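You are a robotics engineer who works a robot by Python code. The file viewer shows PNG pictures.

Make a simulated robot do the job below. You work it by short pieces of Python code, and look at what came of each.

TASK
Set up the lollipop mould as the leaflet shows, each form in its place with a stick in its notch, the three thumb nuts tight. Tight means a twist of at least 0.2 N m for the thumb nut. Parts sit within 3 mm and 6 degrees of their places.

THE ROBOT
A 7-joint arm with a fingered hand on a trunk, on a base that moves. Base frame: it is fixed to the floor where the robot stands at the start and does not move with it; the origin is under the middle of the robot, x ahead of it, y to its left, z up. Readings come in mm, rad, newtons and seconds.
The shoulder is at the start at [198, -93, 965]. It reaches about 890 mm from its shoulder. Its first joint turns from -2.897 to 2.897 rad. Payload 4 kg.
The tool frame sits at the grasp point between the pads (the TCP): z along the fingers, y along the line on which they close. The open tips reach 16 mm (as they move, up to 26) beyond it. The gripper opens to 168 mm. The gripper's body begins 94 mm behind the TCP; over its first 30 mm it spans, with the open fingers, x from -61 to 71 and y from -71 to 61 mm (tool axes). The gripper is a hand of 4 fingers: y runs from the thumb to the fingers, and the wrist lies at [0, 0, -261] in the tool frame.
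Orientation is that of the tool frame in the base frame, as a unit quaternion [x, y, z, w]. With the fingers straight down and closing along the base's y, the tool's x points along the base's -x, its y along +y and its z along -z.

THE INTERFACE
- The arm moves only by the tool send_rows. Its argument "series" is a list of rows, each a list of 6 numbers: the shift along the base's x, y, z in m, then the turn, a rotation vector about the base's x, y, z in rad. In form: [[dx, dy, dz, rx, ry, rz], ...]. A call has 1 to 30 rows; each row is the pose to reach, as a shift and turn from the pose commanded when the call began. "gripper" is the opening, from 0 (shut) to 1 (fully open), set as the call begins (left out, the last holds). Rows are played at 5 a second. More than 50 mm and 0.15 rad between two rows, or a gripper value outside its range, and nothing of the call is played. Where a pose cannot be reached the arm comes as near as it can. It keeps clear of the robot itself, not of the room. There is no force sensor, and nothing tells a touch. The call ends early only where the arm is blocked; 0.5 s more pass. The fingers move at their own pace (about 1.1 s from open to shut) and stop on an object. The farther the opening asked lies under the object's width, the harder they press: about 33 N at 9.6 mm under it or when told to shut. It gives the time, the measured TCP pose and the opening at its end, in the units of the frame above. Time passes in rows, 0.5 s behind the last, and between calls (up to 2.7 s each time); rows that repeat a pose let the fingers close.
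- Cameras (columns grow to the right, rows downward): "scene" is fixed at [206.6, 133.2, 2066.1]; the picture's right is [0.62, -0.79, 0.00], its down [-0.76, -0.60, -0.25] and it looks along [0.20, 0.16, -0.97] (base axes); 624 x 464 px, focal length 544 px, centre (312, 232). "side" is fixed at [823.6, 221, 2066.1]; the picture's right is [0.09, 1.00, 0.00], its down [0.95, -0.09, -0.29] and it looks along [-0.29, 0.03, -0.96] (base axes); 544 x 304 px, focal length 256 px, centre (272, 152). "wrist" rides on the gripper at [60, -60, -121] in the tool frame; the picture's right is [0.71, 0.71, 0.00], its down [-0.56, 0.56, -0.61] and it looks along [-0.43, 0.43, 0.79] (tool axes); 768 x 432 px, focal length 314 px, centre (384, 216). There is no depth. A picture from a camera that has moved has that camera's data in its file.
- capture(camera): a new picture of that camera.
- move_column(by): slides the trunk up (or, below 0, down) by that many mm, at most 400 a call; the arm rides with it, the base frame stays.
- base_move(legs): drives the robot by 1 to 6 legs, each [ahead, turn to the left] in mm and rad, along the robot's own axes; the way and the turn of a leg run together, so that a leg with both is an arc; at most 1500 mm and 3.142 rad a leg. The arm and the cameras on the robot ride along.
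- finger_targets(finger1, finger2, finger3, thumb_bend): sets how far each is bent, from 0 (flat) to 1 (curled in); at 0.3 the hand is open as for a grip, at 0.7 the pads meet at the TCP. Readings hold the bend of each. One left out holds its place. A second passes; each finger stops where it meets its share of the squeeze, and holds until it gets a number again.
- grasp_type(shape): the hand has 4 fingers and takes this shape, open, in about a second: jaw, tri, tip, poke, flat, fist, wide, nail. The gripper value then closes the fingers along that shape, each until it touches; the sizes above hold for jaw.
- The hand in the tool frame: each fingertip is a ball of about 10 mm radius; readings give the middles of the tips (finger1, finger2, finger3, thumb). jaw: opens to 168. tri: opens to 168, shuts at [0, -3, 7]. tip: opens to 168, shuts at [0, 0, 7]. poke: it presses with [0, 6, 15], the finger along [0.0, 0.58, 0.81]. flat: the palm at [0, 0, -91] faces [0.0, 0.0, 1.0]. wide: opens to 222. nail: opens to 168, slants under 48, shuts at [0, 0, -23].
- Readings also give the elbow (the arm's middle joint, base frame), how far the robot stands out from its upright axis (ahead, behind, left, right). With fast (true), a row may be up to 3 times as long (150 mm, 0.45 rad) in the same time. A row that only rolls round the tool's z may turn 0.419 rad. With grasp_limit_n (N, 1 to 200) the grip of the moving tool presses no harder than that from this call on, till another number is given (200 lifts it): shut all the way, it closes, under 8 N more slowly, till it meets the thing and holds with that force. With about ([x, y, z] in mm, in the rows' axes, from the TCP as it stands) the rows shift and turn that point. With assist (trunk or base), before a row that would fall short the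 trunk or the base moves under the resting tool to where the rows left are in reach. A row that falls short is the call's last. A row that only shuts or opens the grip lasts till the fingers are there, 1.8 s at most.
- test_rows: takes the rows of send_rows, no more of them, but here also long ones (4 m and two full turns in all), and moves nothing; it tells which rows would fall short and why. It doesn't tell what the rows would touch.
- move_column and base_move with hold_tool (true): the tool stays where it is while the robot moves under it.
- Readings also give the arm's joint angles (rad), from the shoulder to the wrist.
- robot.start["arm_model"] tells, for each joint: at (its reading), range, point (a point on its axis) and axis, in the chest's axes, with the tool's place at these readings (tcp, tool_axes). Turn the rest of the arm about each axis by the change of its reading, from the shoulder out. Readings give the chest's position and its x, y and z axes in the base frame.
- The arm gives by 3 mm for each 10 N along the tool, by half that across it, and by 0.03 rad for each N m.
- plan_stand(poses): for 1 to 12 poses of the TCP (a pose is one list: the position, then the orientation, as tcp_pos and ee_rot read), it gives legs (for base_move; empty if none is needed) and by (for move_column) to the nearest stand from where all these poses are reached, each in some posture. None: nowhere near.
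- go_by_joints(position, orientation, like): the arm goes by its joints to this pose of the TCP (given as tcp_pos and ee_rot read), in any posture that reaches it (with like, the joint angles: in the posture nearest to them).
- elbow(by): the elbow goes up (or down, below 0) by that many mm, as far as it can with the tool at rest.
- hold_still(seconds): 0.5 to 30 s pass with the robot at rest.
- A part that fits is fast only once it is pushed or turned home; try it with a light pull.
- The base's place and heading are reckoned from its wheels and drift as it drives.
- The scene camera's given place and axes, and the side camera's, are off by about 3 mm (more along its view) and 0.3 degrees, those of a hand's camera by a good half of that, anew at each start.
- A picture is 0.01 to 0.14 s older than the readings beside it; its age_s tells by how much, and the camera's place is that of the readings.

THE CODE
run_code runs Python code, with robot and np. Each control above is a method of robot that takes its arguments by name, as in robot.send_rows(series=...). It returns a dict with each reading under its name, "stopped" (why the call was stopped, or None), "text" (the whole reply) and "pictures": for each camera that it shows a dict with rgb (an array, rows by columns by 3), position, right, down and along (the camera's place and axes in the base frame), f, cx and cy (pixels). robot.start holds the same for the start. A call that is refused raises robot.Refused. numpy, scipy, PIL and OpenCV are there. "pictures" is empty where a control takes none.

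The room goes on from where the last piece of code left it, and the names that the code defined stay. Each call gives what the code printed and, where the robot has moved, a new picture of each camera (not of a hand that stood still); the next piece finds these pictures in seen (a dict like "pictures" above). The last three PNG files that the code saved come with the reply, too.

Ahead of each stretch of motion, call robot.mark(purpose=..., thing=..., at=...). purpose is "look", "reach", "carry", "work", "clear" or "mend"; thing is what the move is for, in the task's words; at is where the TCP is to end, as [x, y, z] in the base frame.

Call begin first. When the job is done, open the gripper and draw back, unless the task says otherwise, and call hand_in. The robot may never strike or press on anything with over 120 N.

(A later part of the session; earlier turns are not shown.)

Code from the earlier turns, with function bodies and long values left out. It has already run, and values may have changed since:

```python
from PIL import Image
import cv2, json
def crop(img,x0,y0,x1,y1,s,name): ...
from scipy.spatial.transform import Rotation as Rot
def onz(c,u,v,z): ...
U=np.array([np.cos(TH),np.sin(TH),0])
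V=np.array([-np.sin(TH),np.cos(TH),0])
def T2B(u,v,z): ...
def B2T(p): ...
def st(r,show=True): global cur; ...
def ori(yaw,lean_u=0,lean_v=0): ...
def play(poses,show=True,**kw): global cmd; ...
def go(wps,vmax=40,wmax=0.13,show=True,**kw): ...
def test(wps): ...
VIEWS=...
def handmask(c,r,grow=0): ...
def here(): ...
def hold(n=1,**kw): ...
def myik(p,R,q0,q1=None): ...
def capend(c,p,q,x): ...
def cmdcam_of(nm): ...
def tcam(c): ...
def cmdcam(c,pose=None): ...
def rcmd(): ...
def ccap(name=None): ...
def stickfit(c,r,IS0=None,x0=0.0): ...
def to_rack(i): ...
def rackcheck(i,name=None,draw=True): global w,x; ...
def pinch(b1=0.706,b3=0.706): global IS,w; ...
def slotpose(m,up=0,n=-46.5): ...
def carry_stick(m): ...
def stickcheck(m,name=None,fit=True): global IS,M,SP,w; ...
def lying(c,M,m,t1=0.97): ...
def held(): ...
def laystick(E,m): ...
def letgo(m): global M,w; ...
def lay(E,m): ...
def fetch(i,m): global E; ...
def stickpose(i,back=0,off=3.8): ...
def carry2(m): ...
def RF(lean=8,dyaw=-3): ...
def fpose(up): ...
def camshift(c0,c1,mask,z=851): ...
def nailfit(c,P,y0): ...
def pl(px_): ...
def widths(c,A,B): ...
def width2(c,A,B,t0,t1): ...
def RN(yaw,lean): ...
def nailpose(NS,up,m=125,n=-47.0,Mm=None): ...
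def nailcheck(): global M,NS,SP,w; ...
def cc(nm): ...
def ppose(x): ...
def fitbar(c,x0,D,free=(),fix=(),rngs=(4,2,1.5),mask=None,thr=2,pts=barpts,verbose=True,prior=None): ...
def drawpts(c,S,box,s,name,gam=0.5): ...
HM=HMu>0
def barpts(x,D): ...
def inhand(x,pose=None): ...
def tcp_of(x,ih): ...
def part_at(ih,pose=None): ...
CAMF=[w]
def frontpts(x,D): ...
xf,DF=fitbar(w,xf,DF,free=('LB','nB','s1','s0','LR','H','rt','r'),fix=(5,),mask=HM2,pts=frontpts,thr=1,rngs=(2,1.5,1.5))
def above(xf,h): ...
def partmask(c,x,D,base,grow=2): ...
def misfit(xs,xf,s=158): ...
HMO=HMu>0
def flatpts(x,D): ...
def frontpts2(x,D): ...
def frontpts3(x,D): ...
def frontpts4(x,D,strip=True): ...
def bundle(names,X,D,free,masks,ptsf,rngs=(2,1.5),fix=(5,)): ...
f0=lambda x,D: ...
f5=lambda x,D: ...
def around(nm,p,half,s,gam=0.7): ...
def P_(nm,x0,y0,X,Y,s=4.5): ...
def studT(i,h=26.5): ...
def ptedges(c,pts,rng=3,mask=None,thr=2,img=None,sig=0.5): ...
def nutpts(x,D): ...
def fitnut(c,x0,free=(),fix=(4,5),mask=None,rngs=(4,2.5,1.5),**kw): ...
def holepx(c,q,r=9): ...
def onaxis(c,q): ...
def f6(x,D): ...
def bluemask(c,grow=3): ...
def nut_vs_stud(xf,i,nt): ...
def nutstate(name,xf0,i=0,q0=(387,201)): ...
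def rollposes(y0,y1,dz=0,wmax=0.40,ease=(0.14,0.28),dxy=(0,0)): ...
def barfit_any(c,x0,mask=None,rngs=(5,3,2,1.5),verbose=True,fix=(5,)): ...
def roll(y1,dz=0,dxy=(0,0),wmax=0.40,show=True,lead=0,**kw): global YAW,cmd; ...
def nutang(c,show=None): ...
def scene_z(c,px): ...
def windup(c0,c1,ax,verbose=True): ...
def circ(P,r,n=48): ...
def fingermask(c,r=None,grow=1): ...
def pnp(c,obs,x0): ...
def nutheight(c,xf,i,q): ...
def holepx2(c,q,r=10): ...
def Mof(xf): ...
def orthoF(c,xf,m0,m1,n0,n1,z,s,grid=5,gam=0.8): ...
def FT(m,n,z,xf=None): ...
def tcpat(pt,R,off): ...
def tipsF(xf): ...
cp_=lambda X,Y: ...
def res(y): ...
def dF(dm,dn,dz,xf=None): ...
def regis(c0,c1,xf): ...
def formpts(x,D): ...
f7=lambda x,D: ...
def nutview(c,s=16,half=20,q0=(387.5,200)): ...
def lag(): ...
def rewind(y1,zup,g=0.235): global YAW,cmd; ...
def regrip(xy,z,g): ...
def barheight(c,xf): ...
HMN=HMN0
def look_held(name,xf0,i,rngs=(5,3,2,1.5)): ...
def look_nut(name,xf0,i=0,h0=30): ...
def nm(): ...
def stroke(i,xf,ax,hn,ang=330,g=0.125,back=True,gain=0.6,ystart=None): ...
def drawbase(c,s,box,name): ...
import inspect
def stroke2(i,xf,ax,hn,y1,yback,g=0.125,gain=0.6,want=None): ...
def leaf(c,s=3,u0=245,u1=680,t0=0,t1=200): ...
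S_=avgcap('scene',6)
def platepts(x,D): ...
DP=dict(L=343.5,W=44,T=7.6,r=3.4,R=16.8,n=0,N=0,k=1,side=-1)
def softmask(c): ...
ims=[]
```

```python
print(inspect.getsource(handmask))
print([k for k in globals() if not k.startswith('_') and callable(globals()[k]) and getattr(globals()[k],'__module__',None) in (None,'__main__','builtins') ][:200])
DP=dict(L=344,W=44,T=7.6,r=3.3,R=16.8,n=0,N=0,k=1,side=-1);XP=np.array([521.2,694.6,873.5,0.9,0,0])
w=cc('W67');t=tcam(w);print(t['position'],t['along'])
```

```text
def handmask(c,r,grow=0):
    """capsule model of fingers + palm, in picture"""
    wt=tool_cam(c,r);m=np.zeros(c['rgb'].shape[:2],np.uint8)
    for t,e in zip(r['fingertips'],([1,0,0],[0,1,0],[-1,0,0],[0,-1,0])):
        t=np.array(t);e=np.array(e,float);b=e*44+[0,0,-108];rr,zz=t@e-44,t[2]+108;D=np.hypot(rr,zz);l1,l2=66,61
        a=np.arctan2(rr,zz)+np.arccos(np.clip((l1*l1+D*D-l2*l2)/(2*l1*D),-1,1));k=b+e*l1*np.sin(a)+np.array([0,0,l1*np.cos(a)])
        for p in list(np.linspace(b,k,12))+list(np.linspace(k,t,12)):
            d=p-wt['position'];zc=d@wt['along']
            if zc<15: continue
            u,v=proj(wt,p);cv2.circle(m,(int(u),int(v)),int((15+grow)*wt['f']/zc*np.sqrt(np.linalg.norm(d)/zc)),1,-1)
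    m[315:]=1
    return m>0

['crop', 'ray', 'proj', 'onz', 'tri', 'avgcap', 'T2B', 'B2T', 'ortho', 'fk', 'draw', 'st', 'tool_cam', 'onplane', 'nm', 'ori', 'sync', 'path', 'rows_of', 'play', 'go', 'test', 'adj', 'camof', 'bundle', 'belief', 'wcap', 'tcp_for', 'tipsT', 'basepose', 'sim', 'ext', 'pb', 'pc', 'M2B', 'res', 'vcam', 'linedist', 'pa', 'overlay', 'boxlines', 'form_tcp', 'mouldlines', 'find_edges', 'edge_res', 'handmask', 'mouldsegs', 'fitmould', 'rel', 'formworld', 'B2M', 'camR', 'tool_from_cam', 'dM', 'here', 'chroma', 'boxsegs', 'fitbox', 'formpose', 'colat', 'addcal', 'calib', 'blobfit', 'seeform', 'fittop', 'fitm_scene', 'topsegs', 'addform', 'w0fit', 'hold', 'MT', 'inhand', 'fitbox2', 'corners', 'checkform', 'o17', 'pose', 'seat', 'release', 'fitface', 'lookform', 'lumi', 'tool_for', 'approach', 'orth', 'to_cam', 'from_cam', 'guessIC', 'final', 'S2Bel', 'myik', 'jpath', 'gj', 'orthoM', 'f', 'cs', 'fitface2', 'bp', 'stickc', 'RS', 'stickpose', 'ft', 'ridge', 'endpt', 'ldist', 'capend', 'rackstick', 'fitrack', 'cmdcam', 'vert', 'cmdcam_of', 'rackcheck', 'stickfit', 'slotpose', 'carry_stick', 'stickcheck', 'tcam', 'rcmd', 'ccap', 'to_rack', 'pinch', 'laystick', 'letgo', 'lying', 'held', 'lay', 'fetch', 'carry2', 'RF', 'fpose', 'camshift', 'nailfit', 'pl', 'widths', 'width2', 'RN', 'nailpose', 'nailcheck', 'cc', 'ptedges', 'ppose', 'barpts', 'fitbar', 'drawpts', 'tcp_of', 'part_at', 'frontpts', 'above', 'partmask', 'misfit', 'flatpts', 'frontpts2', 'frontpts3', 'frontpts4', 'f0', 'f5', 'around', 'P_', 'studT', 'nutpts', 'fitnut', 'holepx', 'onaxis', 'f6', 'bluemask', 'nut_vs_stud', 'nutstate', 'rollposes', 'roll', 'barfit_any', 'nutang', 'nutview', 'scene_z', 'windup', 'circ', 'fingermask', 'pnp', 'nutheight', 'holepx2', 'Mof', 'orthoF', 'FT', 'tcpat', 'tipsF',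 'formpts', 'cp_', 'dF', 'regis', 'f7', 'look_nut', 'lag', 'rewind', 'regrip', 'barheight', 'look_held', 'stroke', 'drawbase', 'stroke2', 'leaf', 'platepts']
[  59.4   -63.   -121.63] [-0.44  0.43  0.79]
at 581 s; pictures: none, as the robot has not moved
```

```python
o,R=ppose(XP);G=B2T(o+R@[-25,0,0]);G[2]=877;print(G)
h=here()
wps=[(h+[0,1,28],ori(145)),(np.array([530,520,960.]),ori(141)),(G+[2,-20,60],ori(136.5)),(G+[0,0,32],ori(135.9)),(G,ori(135.9))]
r=test(wps)
qq,e=myik(G,ori(135.9),np.array(cur['joint angles']),q1=-0.1);print(qq,e)
```

```text
[496.2  694.21 877.  ]
every row is in reach
fingertips at the last pose, as now bent (base frame): [[795.0, 214.0, 869.0], [820.0, 246.0, 869.0], [852.0, 220.0, 870.0], [827.0, 188.0, 869.0]]
[-0.1   0.31  1.02  0.92  0.    1.2  -1.38] 3.410605131648481e-13
at 581 s; pictures: scene, wrist, side
```

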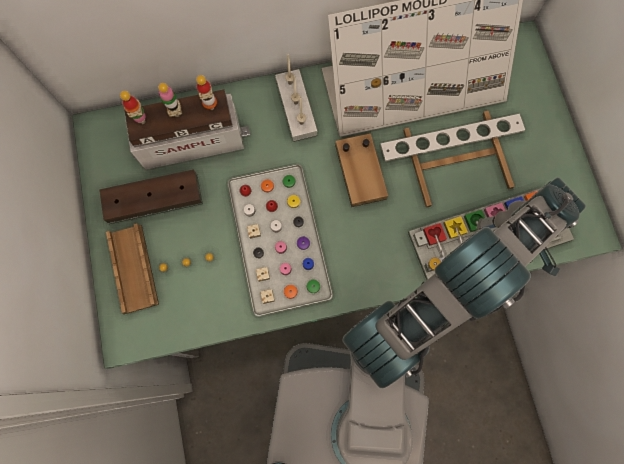

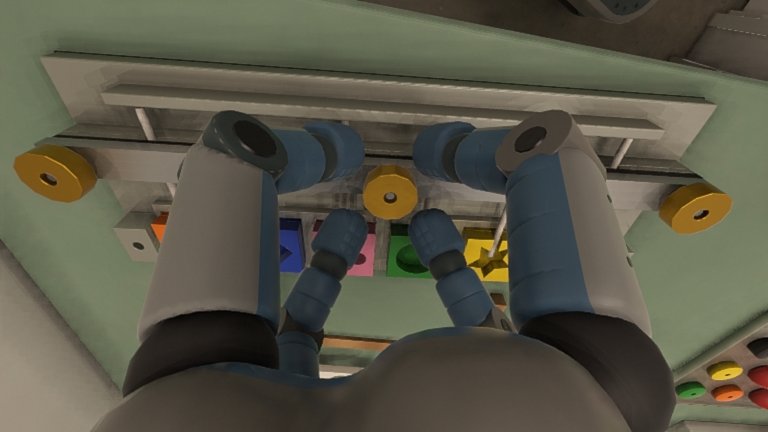

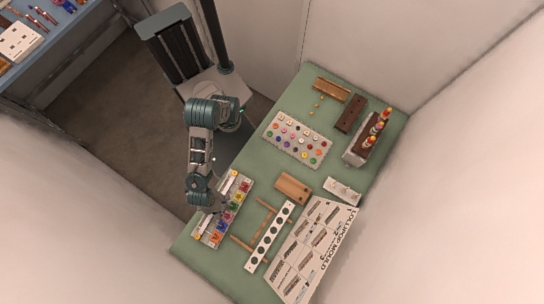

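```python
robot.mark(purpose='reach',thing='white six-hole plate',at=[float(x) for x in T2B(*G)])
go(wps[:-1],vmax=40,gripper=0.51);YAW=135.9
def look_plate(name,x0,fix=(),rngs=(5,3,2,1.5),grow=-2):
    c=ccap(name);CAMF[0]=c;m=handmask(c,rcmd(),grow);m[315:]=False;m|=bluemask(c)|(HM&HMO&HMN)
    x,D=fitbar(c,x0,DP,fix=fix,mask=m,pts=platepts,rngs=rngs,thr=2);return c,x,m
nW=nm();w,xp,m=look_plate(nW,XP);print(nW)
drawpts(w,platepts(xp,DP),(0,60,768,300),2.2,'a.png',0.8);
```

```text
t 583.4 stop None | tcpT [496.92 692.38 906.8 ] z [-0. -0. -1.] y [-0.71  0.7  -0.  ] gap 85.0
  q [-0.1   0.32  0.98  0.91  0.01  1.26 -1.39] bend [0.5, 0.5, 0.5, 0.5] tips [[52.0, -0.2, 7.4], [0.3, 52.1, 7.2], [-51.5, -0.5, 6.1], [0.8, -52.4, 6.6]] trunk [-588.0, 2.0] base [133.0, -61.0, 0.515]
part [521.54 697.38 869.34  -0.09   2.28  -0.32] {} n 63 med 0.04 {np.str_('big'): (16, 0.06), np.str_('end'): (13, -0.01), np.str_('far'): (4, -0.55), np.str_('near'): (25, 0.0), np.str_('pin+1'): (5, -0.86)}
W189
at 583 s; pictures: scene, wrist, side, a.png
```

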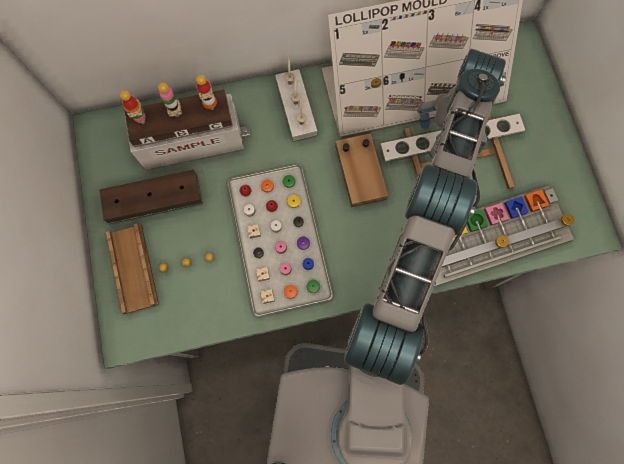

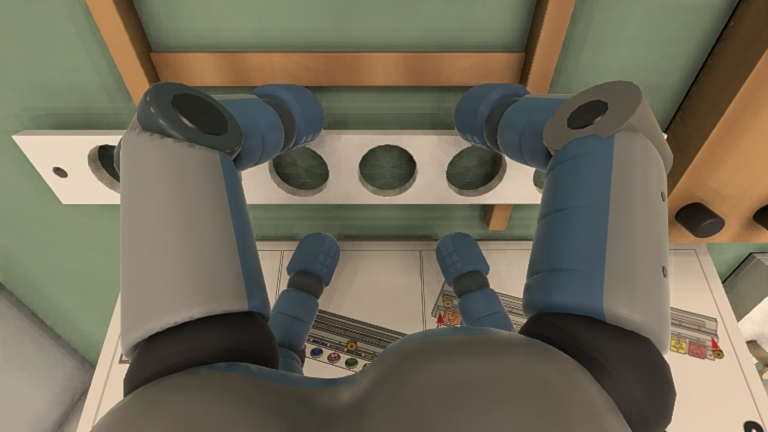

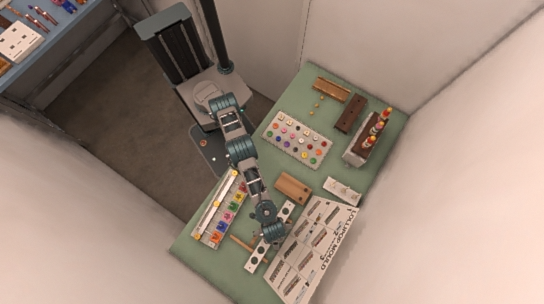

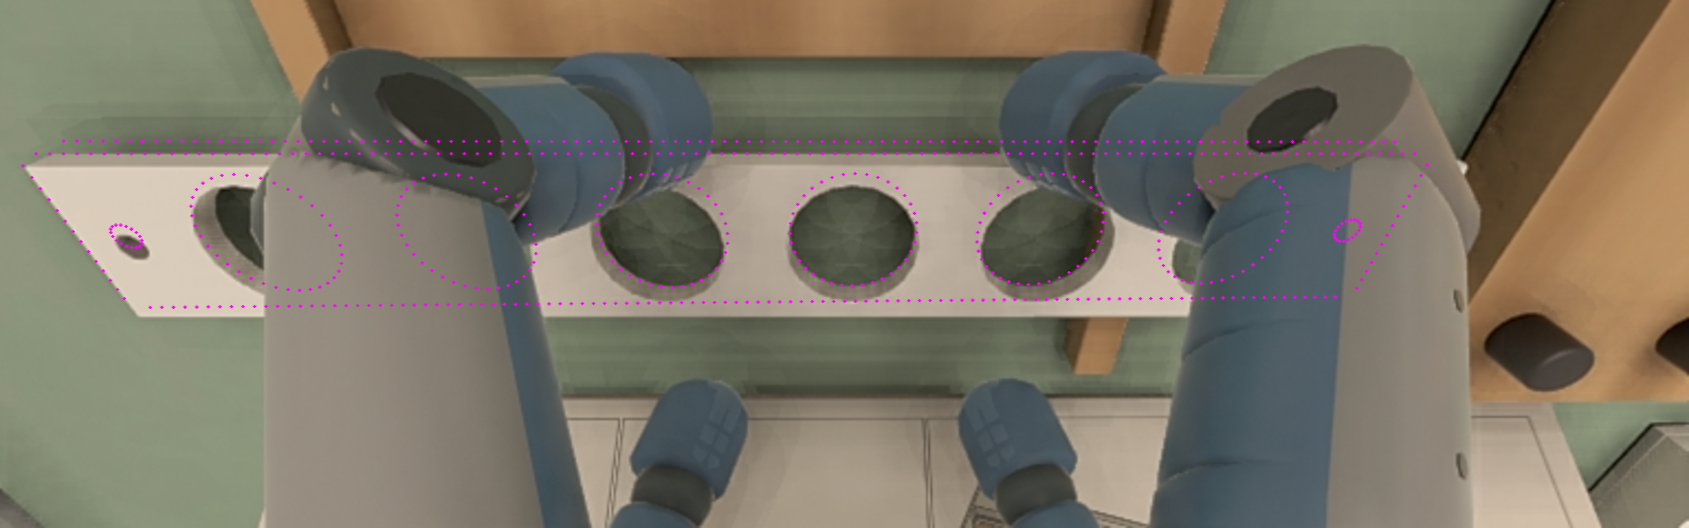

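```python
_pp=platepts
def platepts2(x,D):
    sg={'far':-1,'near':-1,'bot':-1,'end':-1,'big':1,'pin+1':1,'pin-1':1}
    return [(s[0],s[1],s[2],sg[s[4]],s[4]) for s in _pp(x,D)]
def platemask(c,grow=-3):
    m=handmask(c,rcmd(),grow);return m|bluemask(c)
x0=pnp(w,[((11.4,135.5),(172,-22,0)),((62.7,203.6),(172,22,0)),((387.7,171.3),(-25,0,0)),((59.8,172.3),(160,0,0))],XP)
CAMF[0]=w;m=platemask(w)
xp,D=fitbar(w,x0,DP,mask=m,pts=platepts2,rngs=(2,1.5,1.2),thr=1.5)
xp2,D=fitbar(w,xp,DP,free=('W','T','r','R'),mask=m,pts=platepts2,rngs=(1.5,1.2),thr=1.5)
drawpts(w,platepts(xp,DP),(0,60,768,300),2.2,'a.png',0.8);print(here())
```

```text
[521.9  697.43 875.57   0.99] [-1.  -0.2  0.9  0.1 -0.2  0.2  0.4 -0.2]
part [521.83 698.06 875.38   0.82   0.14   0.27] {} n 286 med 0.09 {np.str_('big'): (108, -0.01), np.str_('bot'): (38, -0.05), np.str_('end'): (14, 0.07), np.str_('far'): (69, 0.01), np.str_('near'): (39, -0.03), np.str_('pin+1'): (18, 0.16)}
part [521.83 698.03 875.4    0.82   0.13   0.23] {'W': np.float64(44.04), 'T': np.float64(7.44), 'r': np.float64(3.42), 'R': np.float64(16.81)} n 286 med 0.08 {np.str_('big'): (108, -0.0), np.str_('bot'): (38, 0.0), np.str_('end'): (14, 0.12), np.str_('far'): (69, 0.01), np.str_('near'): (39, -0.07), np.str_('pin+1'): (18, -0.01)}
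[496.2  694.21 909.  ]
at 583 s; pictures: a.png
```

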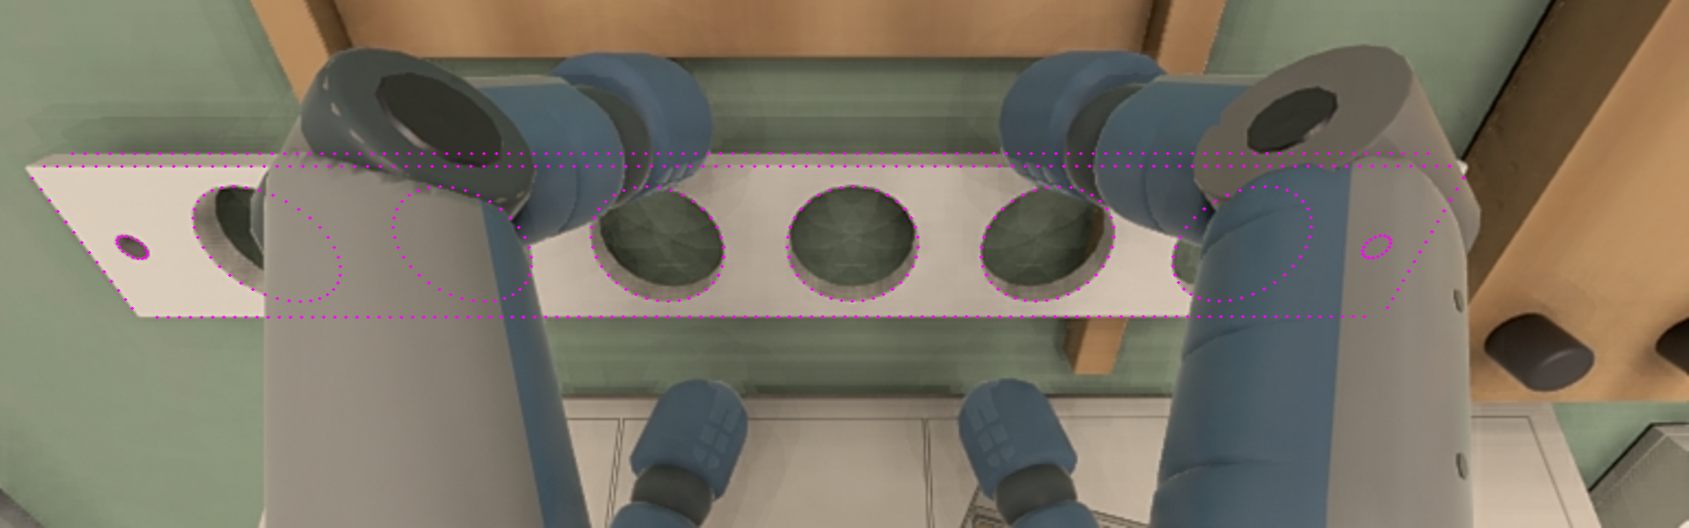

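```python
crop(w['rgb'],80,20,240,140,7,'a.png');crop(w['rgb'],460,20,620,140,7,'b.png')
for z in(856,858,860,862,867.9): print(z,B2T(onz(w,160,85.5,z)).round(1),B2T(onz(w,523,85.5,z)).round(1))
```

```text
856 [618.9 657.7 856. ] [425.5 654.8 856. ]
858 [617.5 657.2 858. ] [426.3 654.3 858. ]
860 [616.1 656.6 860. ] [427.2 653.8 860. ]
862 [614.8 656.  862. ] [428.1 653.2 862. ]
867.9 [610.8 654.3 867.9] [430.6 651.6 867.9]
at 583 s; pictures: a.png, b.png
```

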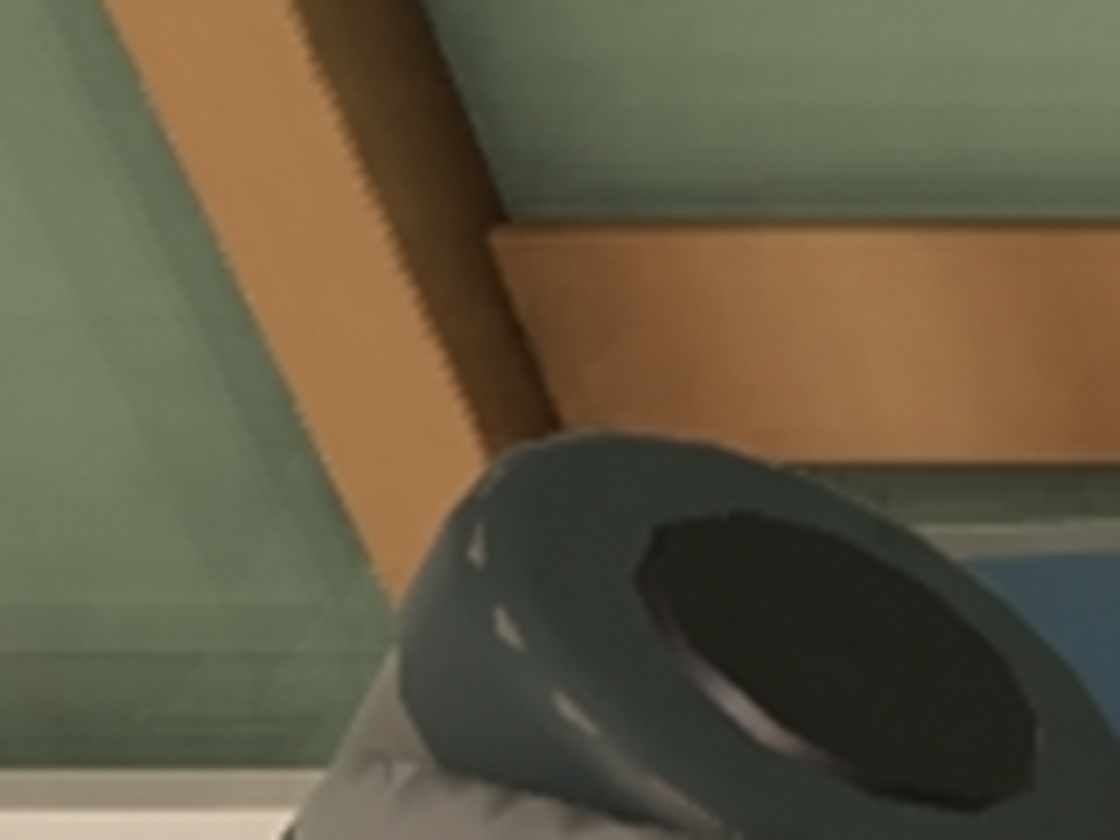

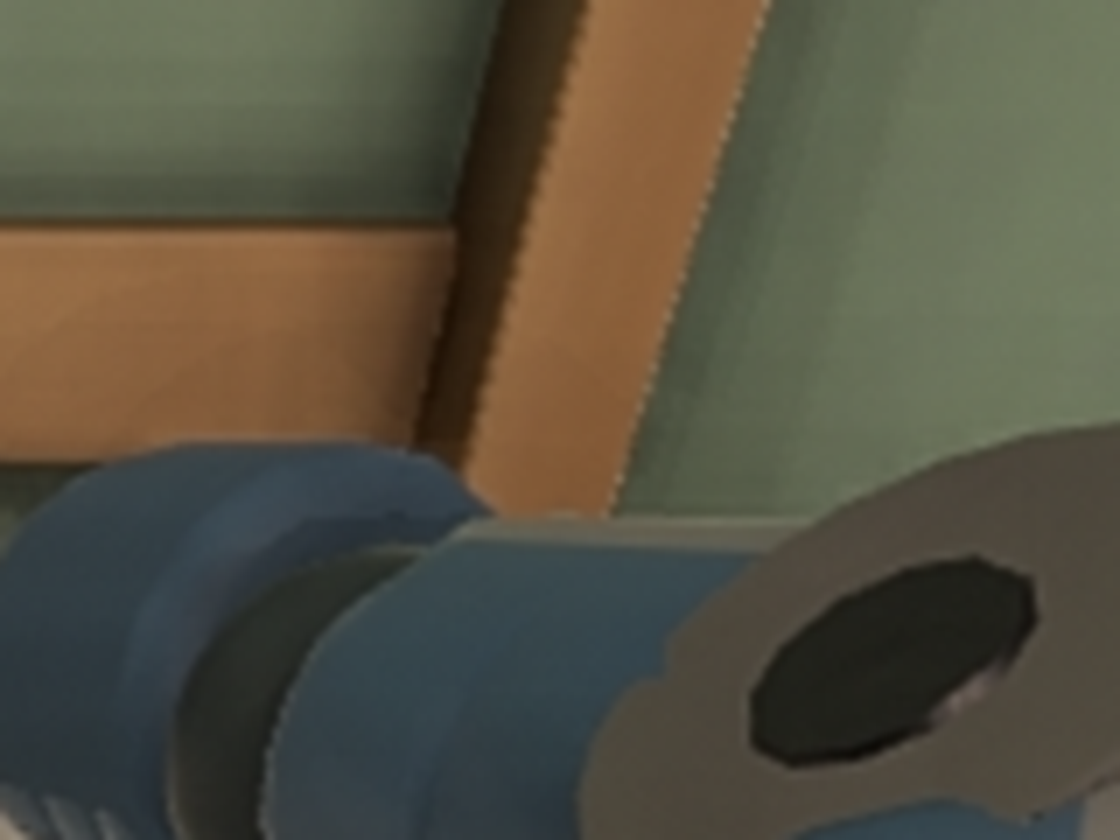

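```python
o,R=ppose(xp);Rg=ori(135+xp[3]);G=tcpat(B2T(o+R@[-25,0,0]),Rg,np.array([-.5,-.5,0]));G[2]=878.6;print(G)
go([(G+[0,0,14],Rg),(G,Rg)],vmax=20)
def look_plate(name,x0,fix=(),rngs=(2.5,1.5,1.2),grow=-3):
    c=ccap(name);CAMF[0]=c;m=platemask(c,grow)
    x,D=fitbar(c,x0,DP,fix=fix,mask=m,pts=platepts2,rngs=rngs,thr=1.5);ih=inhand(x);print('in hand',ih[0].round(2),'tips in plate',[(ih[1].T@(np.array(t)+[-.5,-.5,0]-ih[0])).round(1).tolist() for t in cur['fingertips']]);return c,x,ih
nW=nm();w,xp,ih=look_plate(nW,xp);print(nW)
drawpts(w,platepts(xp,DP),(0,100,768,300),2.2,'a.png',0.8);
```

```text
[496.13 697.69 878.6 ]
t 584.4 stop None | tcpT [494.82 696.48 877.2 ] z [ 0. -0. -1.] y [-0.71  0.7  -0.  ] gap 85.0
  q [-0.1   0.31  1.03  0.91  0.    1.2  -1.38] bend [0.5, 0.5, 0.5, 0.5] tips [[52.0, -0.2, 7.4], [0.3, 52.1, 7.2], [-51.5, -0.5, 6.1], [0.8, -52.4, 6.6]] trunk [-588.0, 2.0] base [133.1, -61.0, 0.515]
part [522.2  697.12 873.43   0.67   0.1    0.05] {} n 321 med 0.08 {np.str_('big'): (136, 0.06), np.str_('bot'): (45, 0.04), np.str_('end'): (14, -0.05), np.str_('far'): (60, -0.02), np.str_('near'): (49, 0.01), np.str_('pin+1'): (11, 0.18), np.str_('pin-1'): (6, 0.54)}
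in hand [-17.77 -19.09   5.17] tips in plate [[-61.9, -36.1, -2.1], [-62.5, 37.4, -2.0], [11.3, 37.0, -1.0], [11.2, -36.7, -1.4]]
W190
at 584 s; pictures: scene, wrist, side, a.png
```

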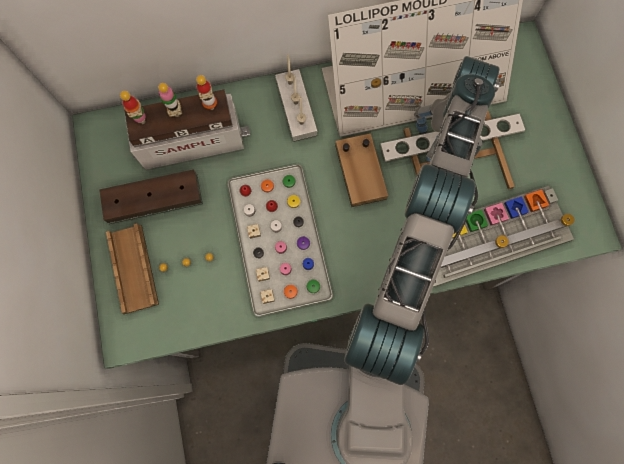

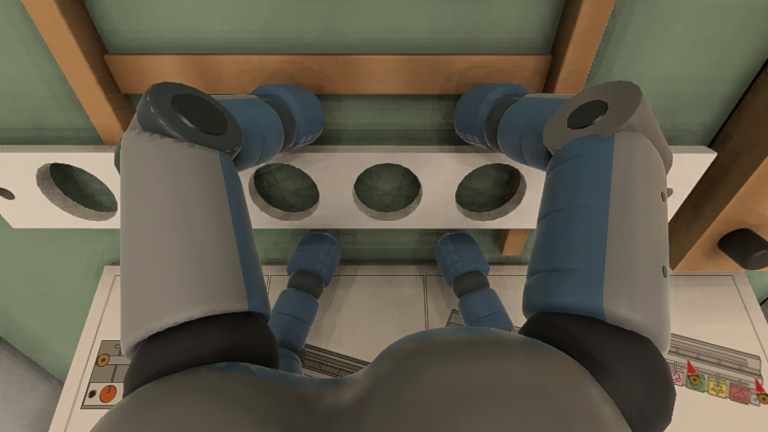

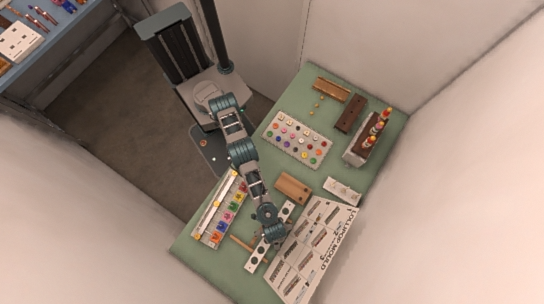

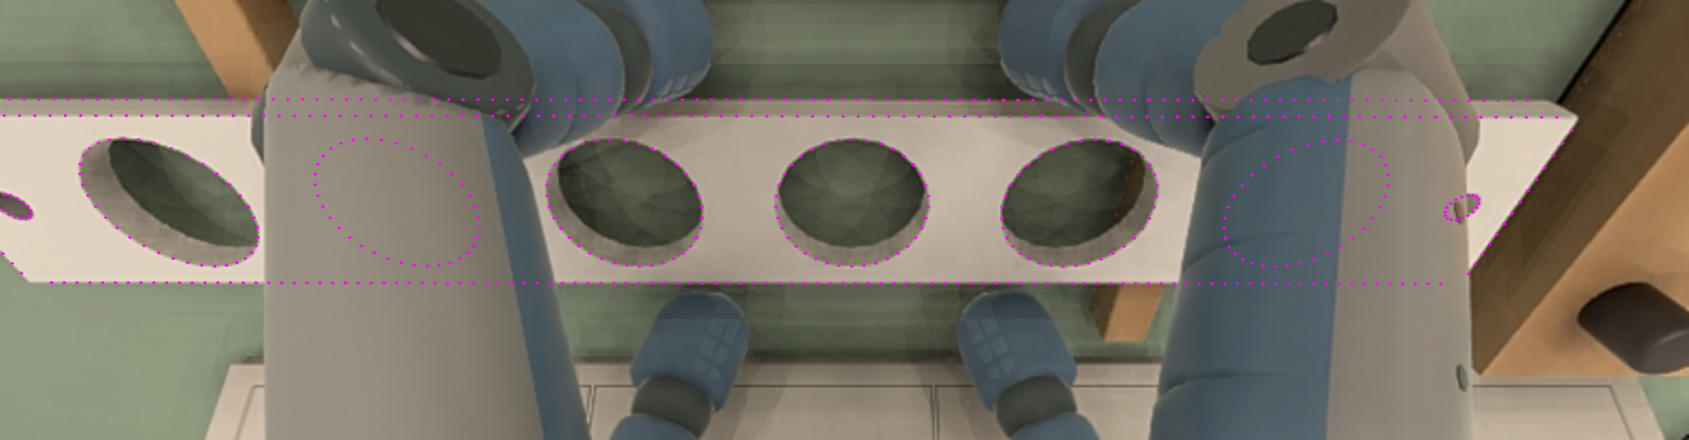

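```python
play([(T2B(*(here()+[0.2,-0.3,-2.2])),cmd[1])],show=False)
hold(2,gripper=0.385)
nW=nm();w,xp,ih=look_plate(nW,xp);print(nW)
drawpts(w,platepts(xp,DP),(0,100,768,300),2.2,'a.png',0.8);
```

```text
t 586.4 stop None | tcpT [495.12 697.52 875.1 ] z [-0. -0. -1.] y [-0.71  0.7  -0.  ] gap 67.0
  q [-0.1   0.31  1.04  0.91  0.    1.2  -1.38] bend [0.55, 0.55, 0.55, 0.54] tips [[41.5, -0.6, 6.0], [0.7, 41.5, 6.0], [-39.3, 0.3, 6.1], [0.2, -40.8, 5.4]] trunk [-588.0, 2.0] base [133.1, -61.0, 0.515]
part [522.56 697.28 874.54   0.7    0.02  -0.2 ] {} n 292 med 0.11 {np.str_('big'): (118, 0.06), np.str_('bot'): (42, -0.06), np.str_('end'): (15, 0.04), np.str_('far'): (48, -0.04), np.str_('near'): (43, 0.11), np.str_('pin+1'): (8, 0.35), np.str_('pin-1'): (18, 0.27)}
in hand [-18.2  -18.89   1.86] tips in plate [[-54.4, -29.4, -4.2], [-55.4, 29.2, -4.0], [2.0, 28.5, -4.1], [3.2, -28.5, -3.6]]
W191
at 586 s; pictures: scene, wrist, side, a.png
```

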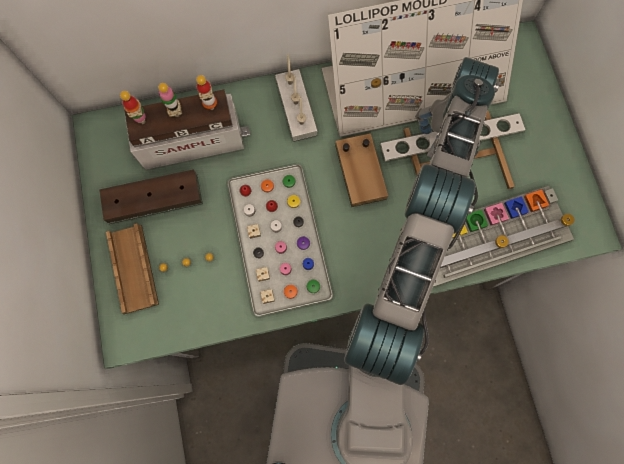

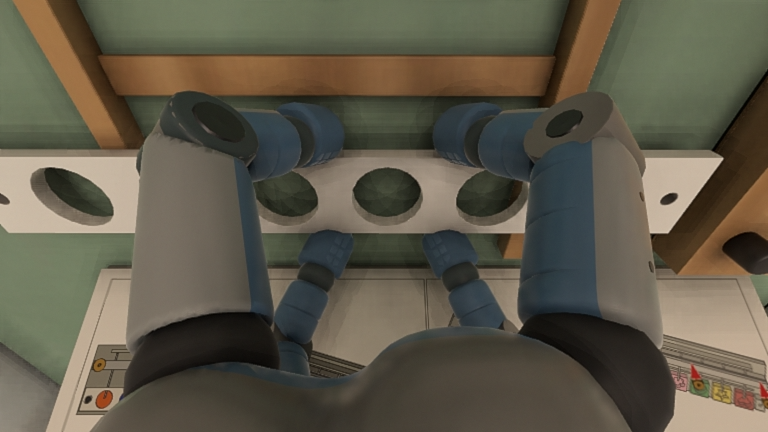

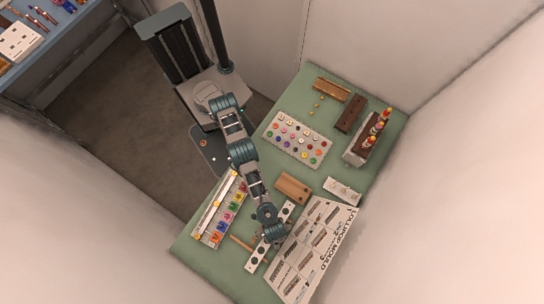

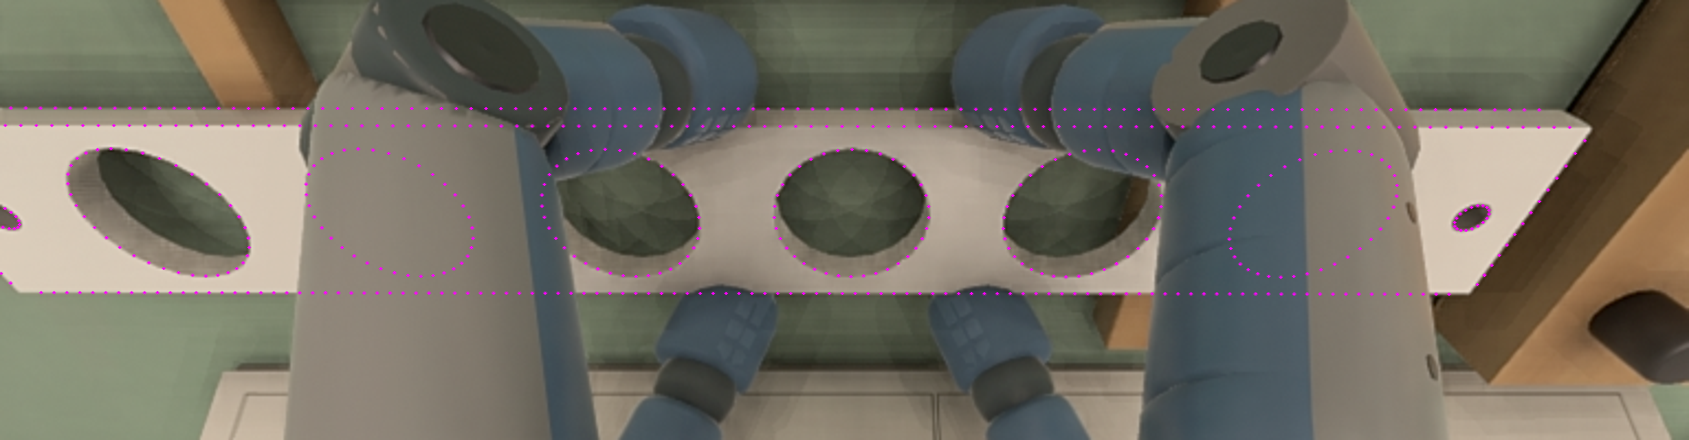

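```python
def plate_goal(xf,h=0):
    "plate top pose when h mm above its seat"
    return np.r_[FT(0,0,880.2+7.6+h,xf),xf[3:]]
XF=np.array([546.8,421.9,878.7,6.15,0,0])
tp,Rt=tcp_of(plate_goal(XF),ih);print(tp)
robot.mark(purpose='carry',thing='white six-hole plate',at=[float(x) for x in T2B(*tp)])
go([(here()+[0,-3,20],cmd[1])],vmax=20)
nW=nm();w,xp,ih=look_plate(nW,part_at(ih),rngs=(4,2.5,1.5,1.2));print(nW)
drawpts(w,platepts(xp,DP),(0,100,768,300),2.2,'a.png',0.8);
```

```text
[513.51 486.03 890.87]
t 587.5 stop None | tcpT [494.32 693.47 895.  ] z [-0. -0. -1.] y [-0.72  0.7  -0.  ] gap 67.6
  q [-0.1   0.31  0.99  0.92  0.    1.23 -1.38] bend [0.55, 0.55, 0.55, 0.54] tips [[41.5, -0.6, 6.0], [0.7, 41.5, 6.0], [-41.6, 0.1, 5.6], [0.1, -42.0, 6.0]] trunk [-588.0, 2.0] base [133.0, -61.0, 0.515]
part [522.52 694.25 894.01   0.67  -0.31   0.07] {} n 280 med 0.11 {np.str_('big'): (110, 0.09), np.str_('bot'): (43, -0.08), np.str_('end'): (16, -0.05), np.str_('far'): (49, -0.07), np.str_('near'): (35, 0.06), np.str_('pin+1'): (9, 0.27), np.str_('pin-1'): (18, 0.32)}
in hand [-18.15 -18.88   2.39] tips in plate [[-54.3, -29.4, -3.9], [-55.4, 29.2, -3.9], [3.8, 30.0, -3.2], [4.2, -29.3, -3.6]]
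W192
at 588 s; pictures: scene, wrist, side, a.png
```

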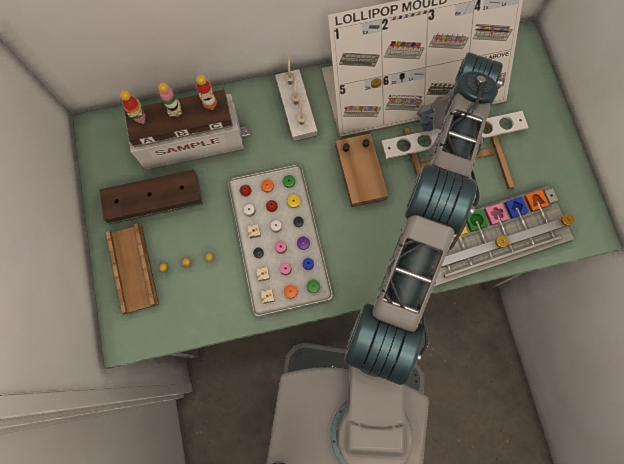

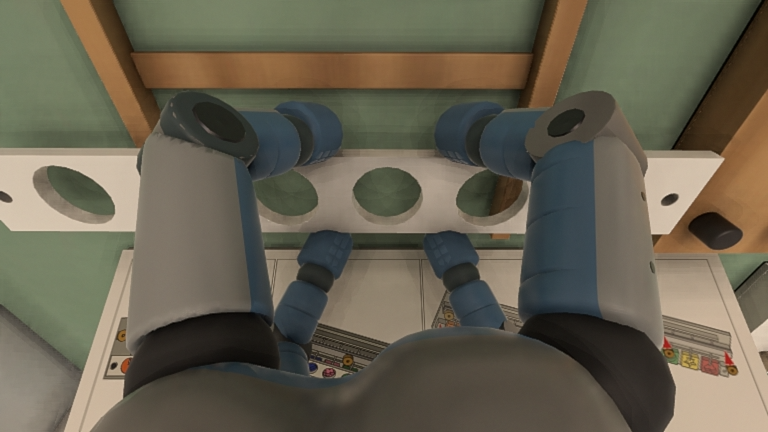

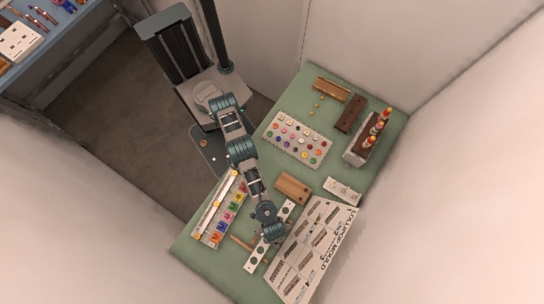

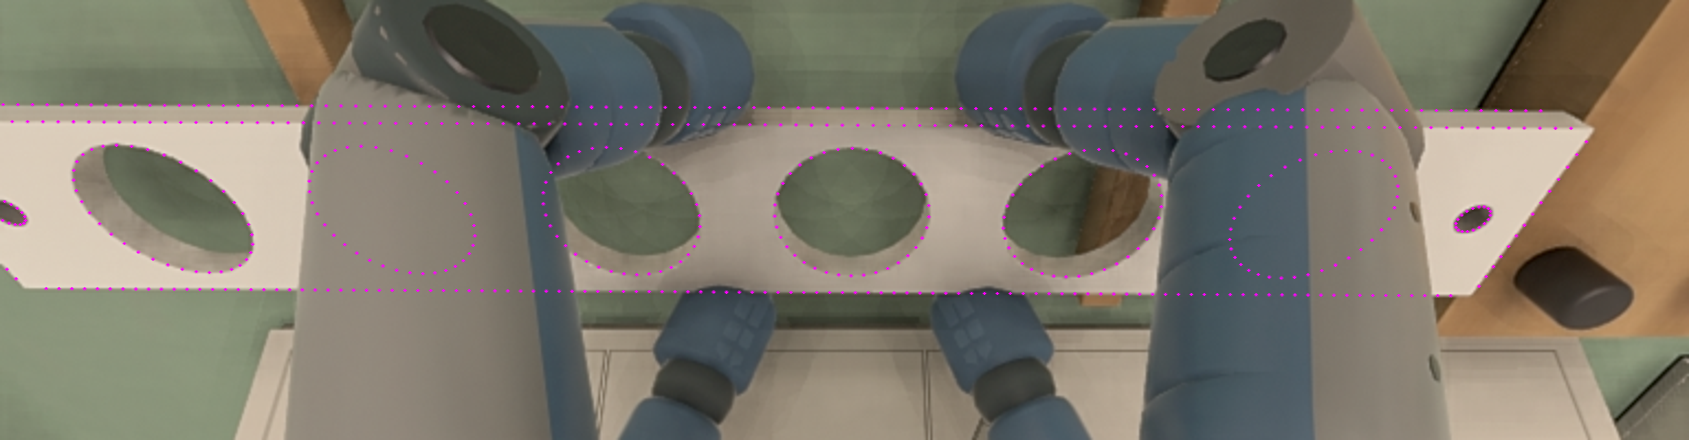

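```python
tp,Rt=tcp_of(plate_goal(XF,38),ih);h=here()
go([(np.array([500,640,922.]),Rot.from_rotvec(0.25*Rot.from_matrix(Rt@cmd[1].T).as_rotvec()).as_matrix()@cmd[1]),(tp+[-2,25,4],Rt),(tp,Rt)],vmax=32)
def look_both(name,xf0,ih0,rngs=(4,3,2,1.5)):
    c,x,ih=look_plate(name,part_at(ih0));CAMF[0]=c
    m=partmask(c,x,DP,handmask(c,rcmd(),-2)|bluemask(c),2)
    xf,_=fitbar(c,xf0,DF,mask=m,pts=f7,thr=1,rngs=rngs)
    o,R=ppose(x);of,Rf=ppose(xf)
    for hh in(-160,0,160): print(hh,(Rf.T@(o+R@[hh,0,-7.6]-of)-[hh,66.9,2.7]).round(2))
    return c,x,ih,xf
nW=nm();w,xp,ih,xf=look_both(nW,XF,ih);print(nW)
drawpts(w,platepts(xp,DP)+f7(xf,DF),(0,0,768,260),2.2,'a.png',0.8);
```

```text
t 589.8 stop None | tcpT [512.98 485.8  927.  ] z [ 0. -0. -1.] y [-0.78  0.62 -0.  ] gap 66.5
  q [-0.18  0.76  0.41  1.81  0.01  0.93 -1.85] bend [0.55, 0.55, 0.55, 0.54] tips [[41.5, -0.6, 6.0], [0.7, 41.5, 6.0], [-41.6, 0.1, 5.6], [0.1, -42.0, 6.0]] trunk [-588.0, 2.0] base [133.1, -61.0, 0.515]
part [539.7  488.5  926.86   6.18   0.11  -0.07] {} n 294 med 0.11 {np.str_('big'): (119, 0.08), np.str_('bot'): (42, -0.09), np.str_('end'): (16, -0.06), np.str_('far'): (47, -0.05), np.str_('near'): (43, 0.06), np.str_('pin+1'): (9, 0.33), np.str_('pin-1'): (18, 0.15)}
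in hand [-18.26 -18.88   2.53] tips in plate [[-54.4, -29.4, -3.7], [-55.4, 29.2, -3.7], [3.7, 29.9, -3.1], [4.1, -29.3, -3.5]]
part [547.12 421.05 879.52   6.06   0.1    0.57] {} n 46 med 0.13 {np.str_('formfront'): (14, 0.0), np.str_('formside'): (9, -0.13), np.str_('postfront'): (9, 0.07), np.str_('postout'): (7, 0.09), np.str_('top'): (7, -0.08)}
-160 [-0.17  1.03 36.33]
0 [-0.17  1.34 36.36]
160 [-0.17  1.66 36.39]
W193
at 590 s; pictures: scene, wrist, side, a.png
```

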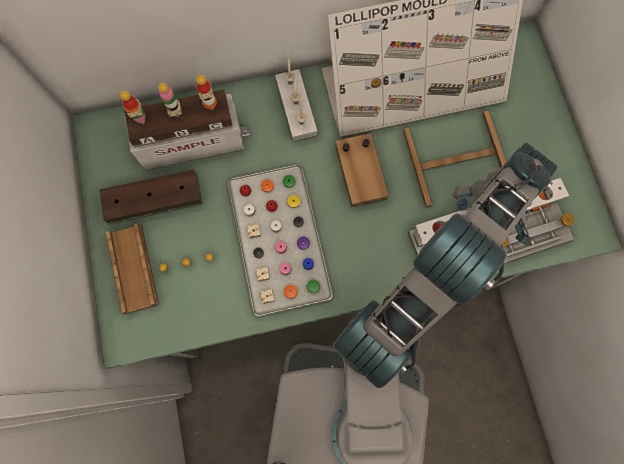

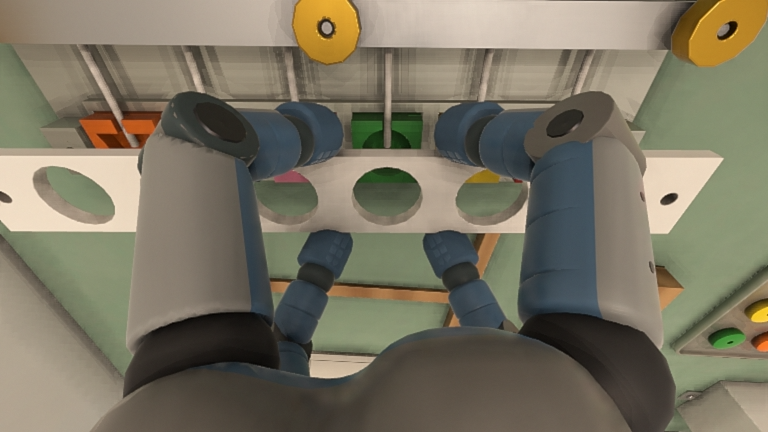

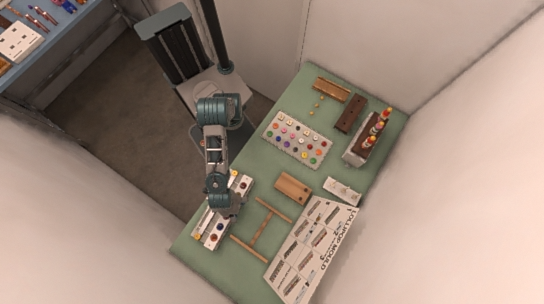

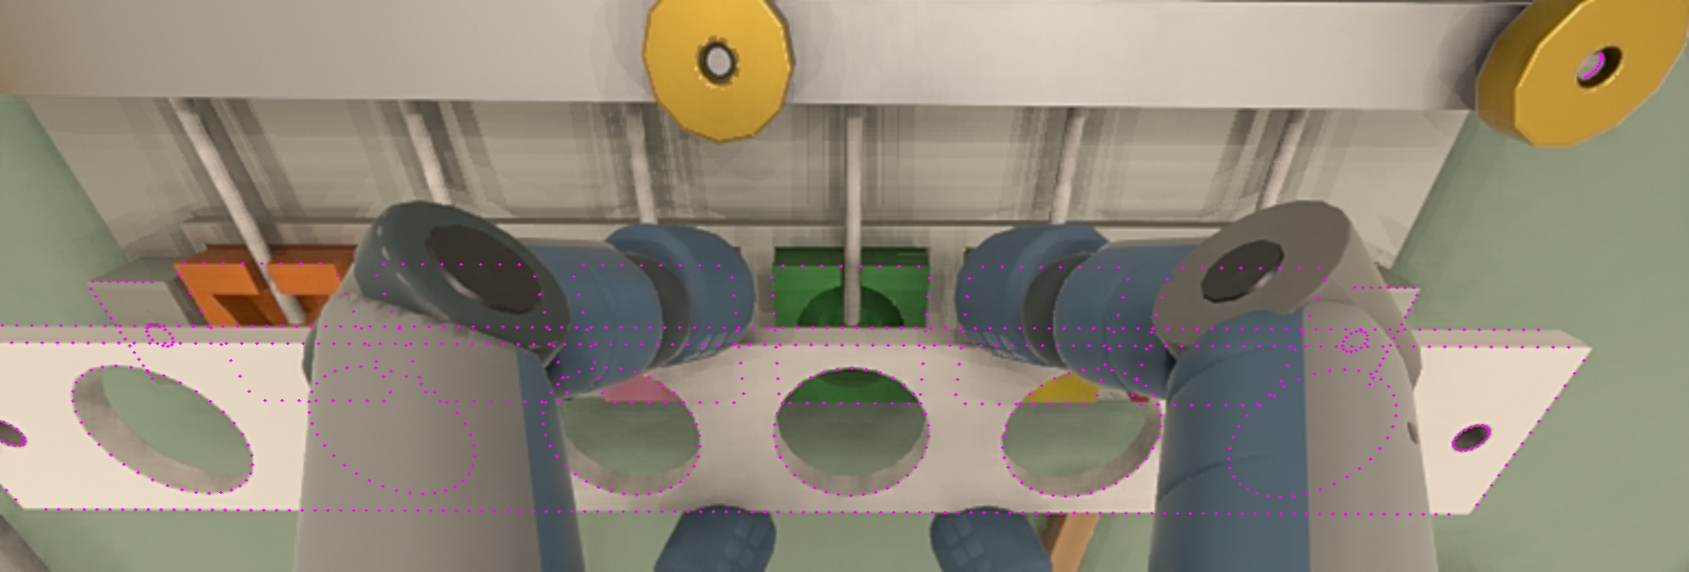

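```python
Rn=Rot.from_rotvec([0,0,np.radians(-0.08)]).as_matrix()@cmd[1]
go([(here()+dF(0.1,-0.8,-31),Rn)],vmax=20)
def morepts(x,D):
    o,R=ppose(x);e=np.eye(3);S=[]
    add=lambda p,t,i,sg,tag:S.append((o+R@np.array(p,float),R@np.array(t,float),R@np.array(i,float),sg,tag))
    for h in(-158,0,158):
        for t in np.radians(np.arange(0,360,15)):
            add((h+D['nr']*np.cos(t),D['nr']*np.sin(t),D['nz']),(-np.sin(t),np.cos(t),0),(-np.cos(t),-np.sin(t),0),3,'bore')
    return S
nW=nm();w,xp,ih,xf=look_both(nW,xf,ih);print(nW)
drawpts(w,platepts(xp,DP)+f7(xf,DF),(0,0,768,260),2.2,'a.png',0.8);
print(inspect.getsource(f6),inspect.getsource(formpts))
```

```text
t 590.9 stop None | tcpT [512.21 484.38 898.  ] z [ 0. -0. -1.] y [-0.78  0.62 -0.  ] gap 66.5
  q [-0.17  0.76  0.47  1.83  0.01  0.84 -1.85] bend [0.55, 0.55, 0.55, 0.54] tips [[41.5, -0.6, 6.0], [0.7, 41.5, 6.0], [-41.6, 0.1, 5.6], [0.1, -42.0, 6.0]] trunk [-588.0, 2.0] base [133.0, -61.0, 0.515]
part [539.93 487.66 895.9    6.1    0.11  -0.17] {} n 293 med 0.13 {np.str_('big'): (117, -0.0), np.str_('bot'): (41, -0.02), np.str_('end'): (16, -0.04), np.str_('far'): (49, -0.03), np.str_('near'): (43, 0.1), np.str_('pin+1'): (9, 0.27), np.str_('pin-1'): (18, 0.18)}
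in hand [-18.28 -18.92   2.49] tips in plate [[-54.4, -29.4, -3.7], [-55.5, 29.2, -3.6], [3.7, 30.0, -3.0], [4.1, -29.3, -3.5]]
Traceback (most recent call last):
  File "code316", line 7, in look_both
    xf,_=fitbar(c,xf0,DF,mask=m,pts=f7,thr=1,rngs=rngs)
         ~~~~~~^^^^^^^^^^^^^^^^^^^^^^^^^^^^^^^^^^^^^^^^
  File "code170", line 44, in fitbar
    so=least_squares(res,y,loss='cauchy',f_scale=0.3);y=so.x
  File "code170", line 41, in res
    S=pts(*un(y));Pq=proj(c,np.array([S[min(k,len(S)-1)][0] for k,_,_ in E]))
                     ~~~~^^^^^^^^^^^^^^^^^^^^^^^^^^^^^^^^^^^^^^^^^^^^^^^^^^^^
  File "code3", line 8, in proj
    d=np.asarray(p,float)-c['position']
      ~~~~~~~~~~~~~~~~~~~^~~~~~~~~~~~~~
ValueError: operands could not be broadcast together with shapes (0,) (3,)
at 591 s; pictures: scene, wrist, side
```

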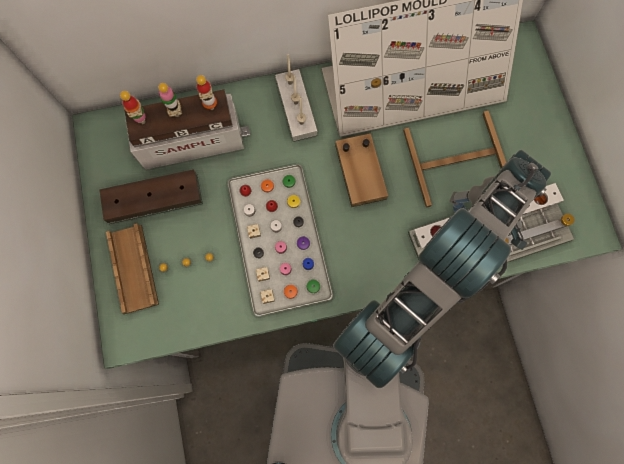

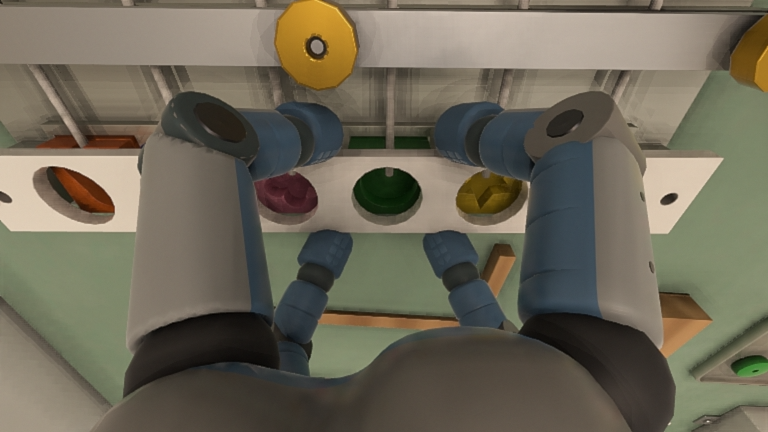

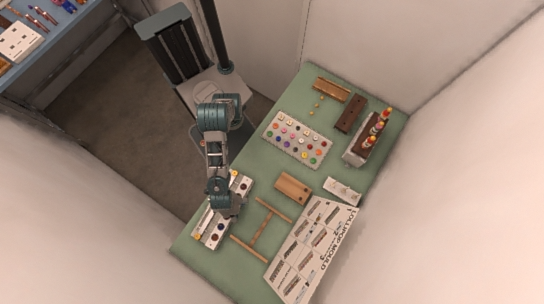

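```python
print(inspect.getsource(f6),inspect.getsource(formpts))
for k in range(178,196):
    n='W%d'%k
    if n in VIEWS:
        r=VIEWS[n]['r'];Rr=VIEWS[n]['cmd'][1];print(n,r['time'],B2T(r['tcp_pos']).round(0),round(np.degrees(np.arctan2(V@Rr[:,1],U@Rr[:,1]))),r['finger_gap'])
w=cc('W194');crop(w['rgb'],0,0,400,240,4,'a.png');crop(w['rgb'],368,0,768,240,4,'b.png')
```

```text
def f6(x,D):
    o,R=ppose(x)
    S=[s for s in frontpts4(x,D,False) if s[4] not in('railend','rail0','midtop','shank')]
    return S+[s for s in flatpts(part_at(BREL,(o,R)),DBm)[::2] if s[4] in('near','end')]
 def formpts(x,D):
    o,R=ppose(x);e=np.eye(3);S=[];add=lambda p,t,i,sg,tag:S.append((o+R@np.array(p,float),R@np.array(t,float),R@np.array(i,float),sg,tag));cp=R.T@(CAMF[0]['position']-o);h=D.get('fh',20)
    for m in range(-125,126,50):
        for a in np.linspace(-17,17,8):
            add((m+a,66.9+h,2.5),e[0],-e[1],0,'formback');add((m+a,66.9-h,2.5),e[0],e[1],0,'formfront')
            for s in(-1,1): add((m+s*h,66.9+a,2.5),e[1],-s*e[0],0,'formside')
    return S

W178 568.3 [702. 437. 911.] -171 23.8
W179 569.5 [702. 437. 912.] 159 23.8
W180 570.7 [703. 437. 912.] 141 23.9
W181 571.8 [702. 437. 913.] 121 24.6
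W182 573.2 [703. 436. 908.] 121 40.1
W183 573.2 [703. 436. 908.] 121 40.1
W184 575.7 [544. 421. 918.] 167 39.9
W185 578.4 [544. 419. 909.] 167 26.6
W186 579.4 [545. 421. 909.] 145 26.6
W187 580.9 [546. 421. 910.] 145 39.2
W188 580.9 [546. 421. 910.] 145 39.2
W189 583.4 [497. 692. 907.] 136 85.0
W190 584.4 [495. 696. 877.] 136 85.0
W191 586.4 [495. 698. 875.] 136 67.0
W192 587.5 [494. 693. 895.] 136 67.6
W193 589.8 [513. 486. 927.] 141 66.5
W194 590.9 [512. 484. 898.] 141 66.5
at 591 s; pictures: a.png, b.png
```

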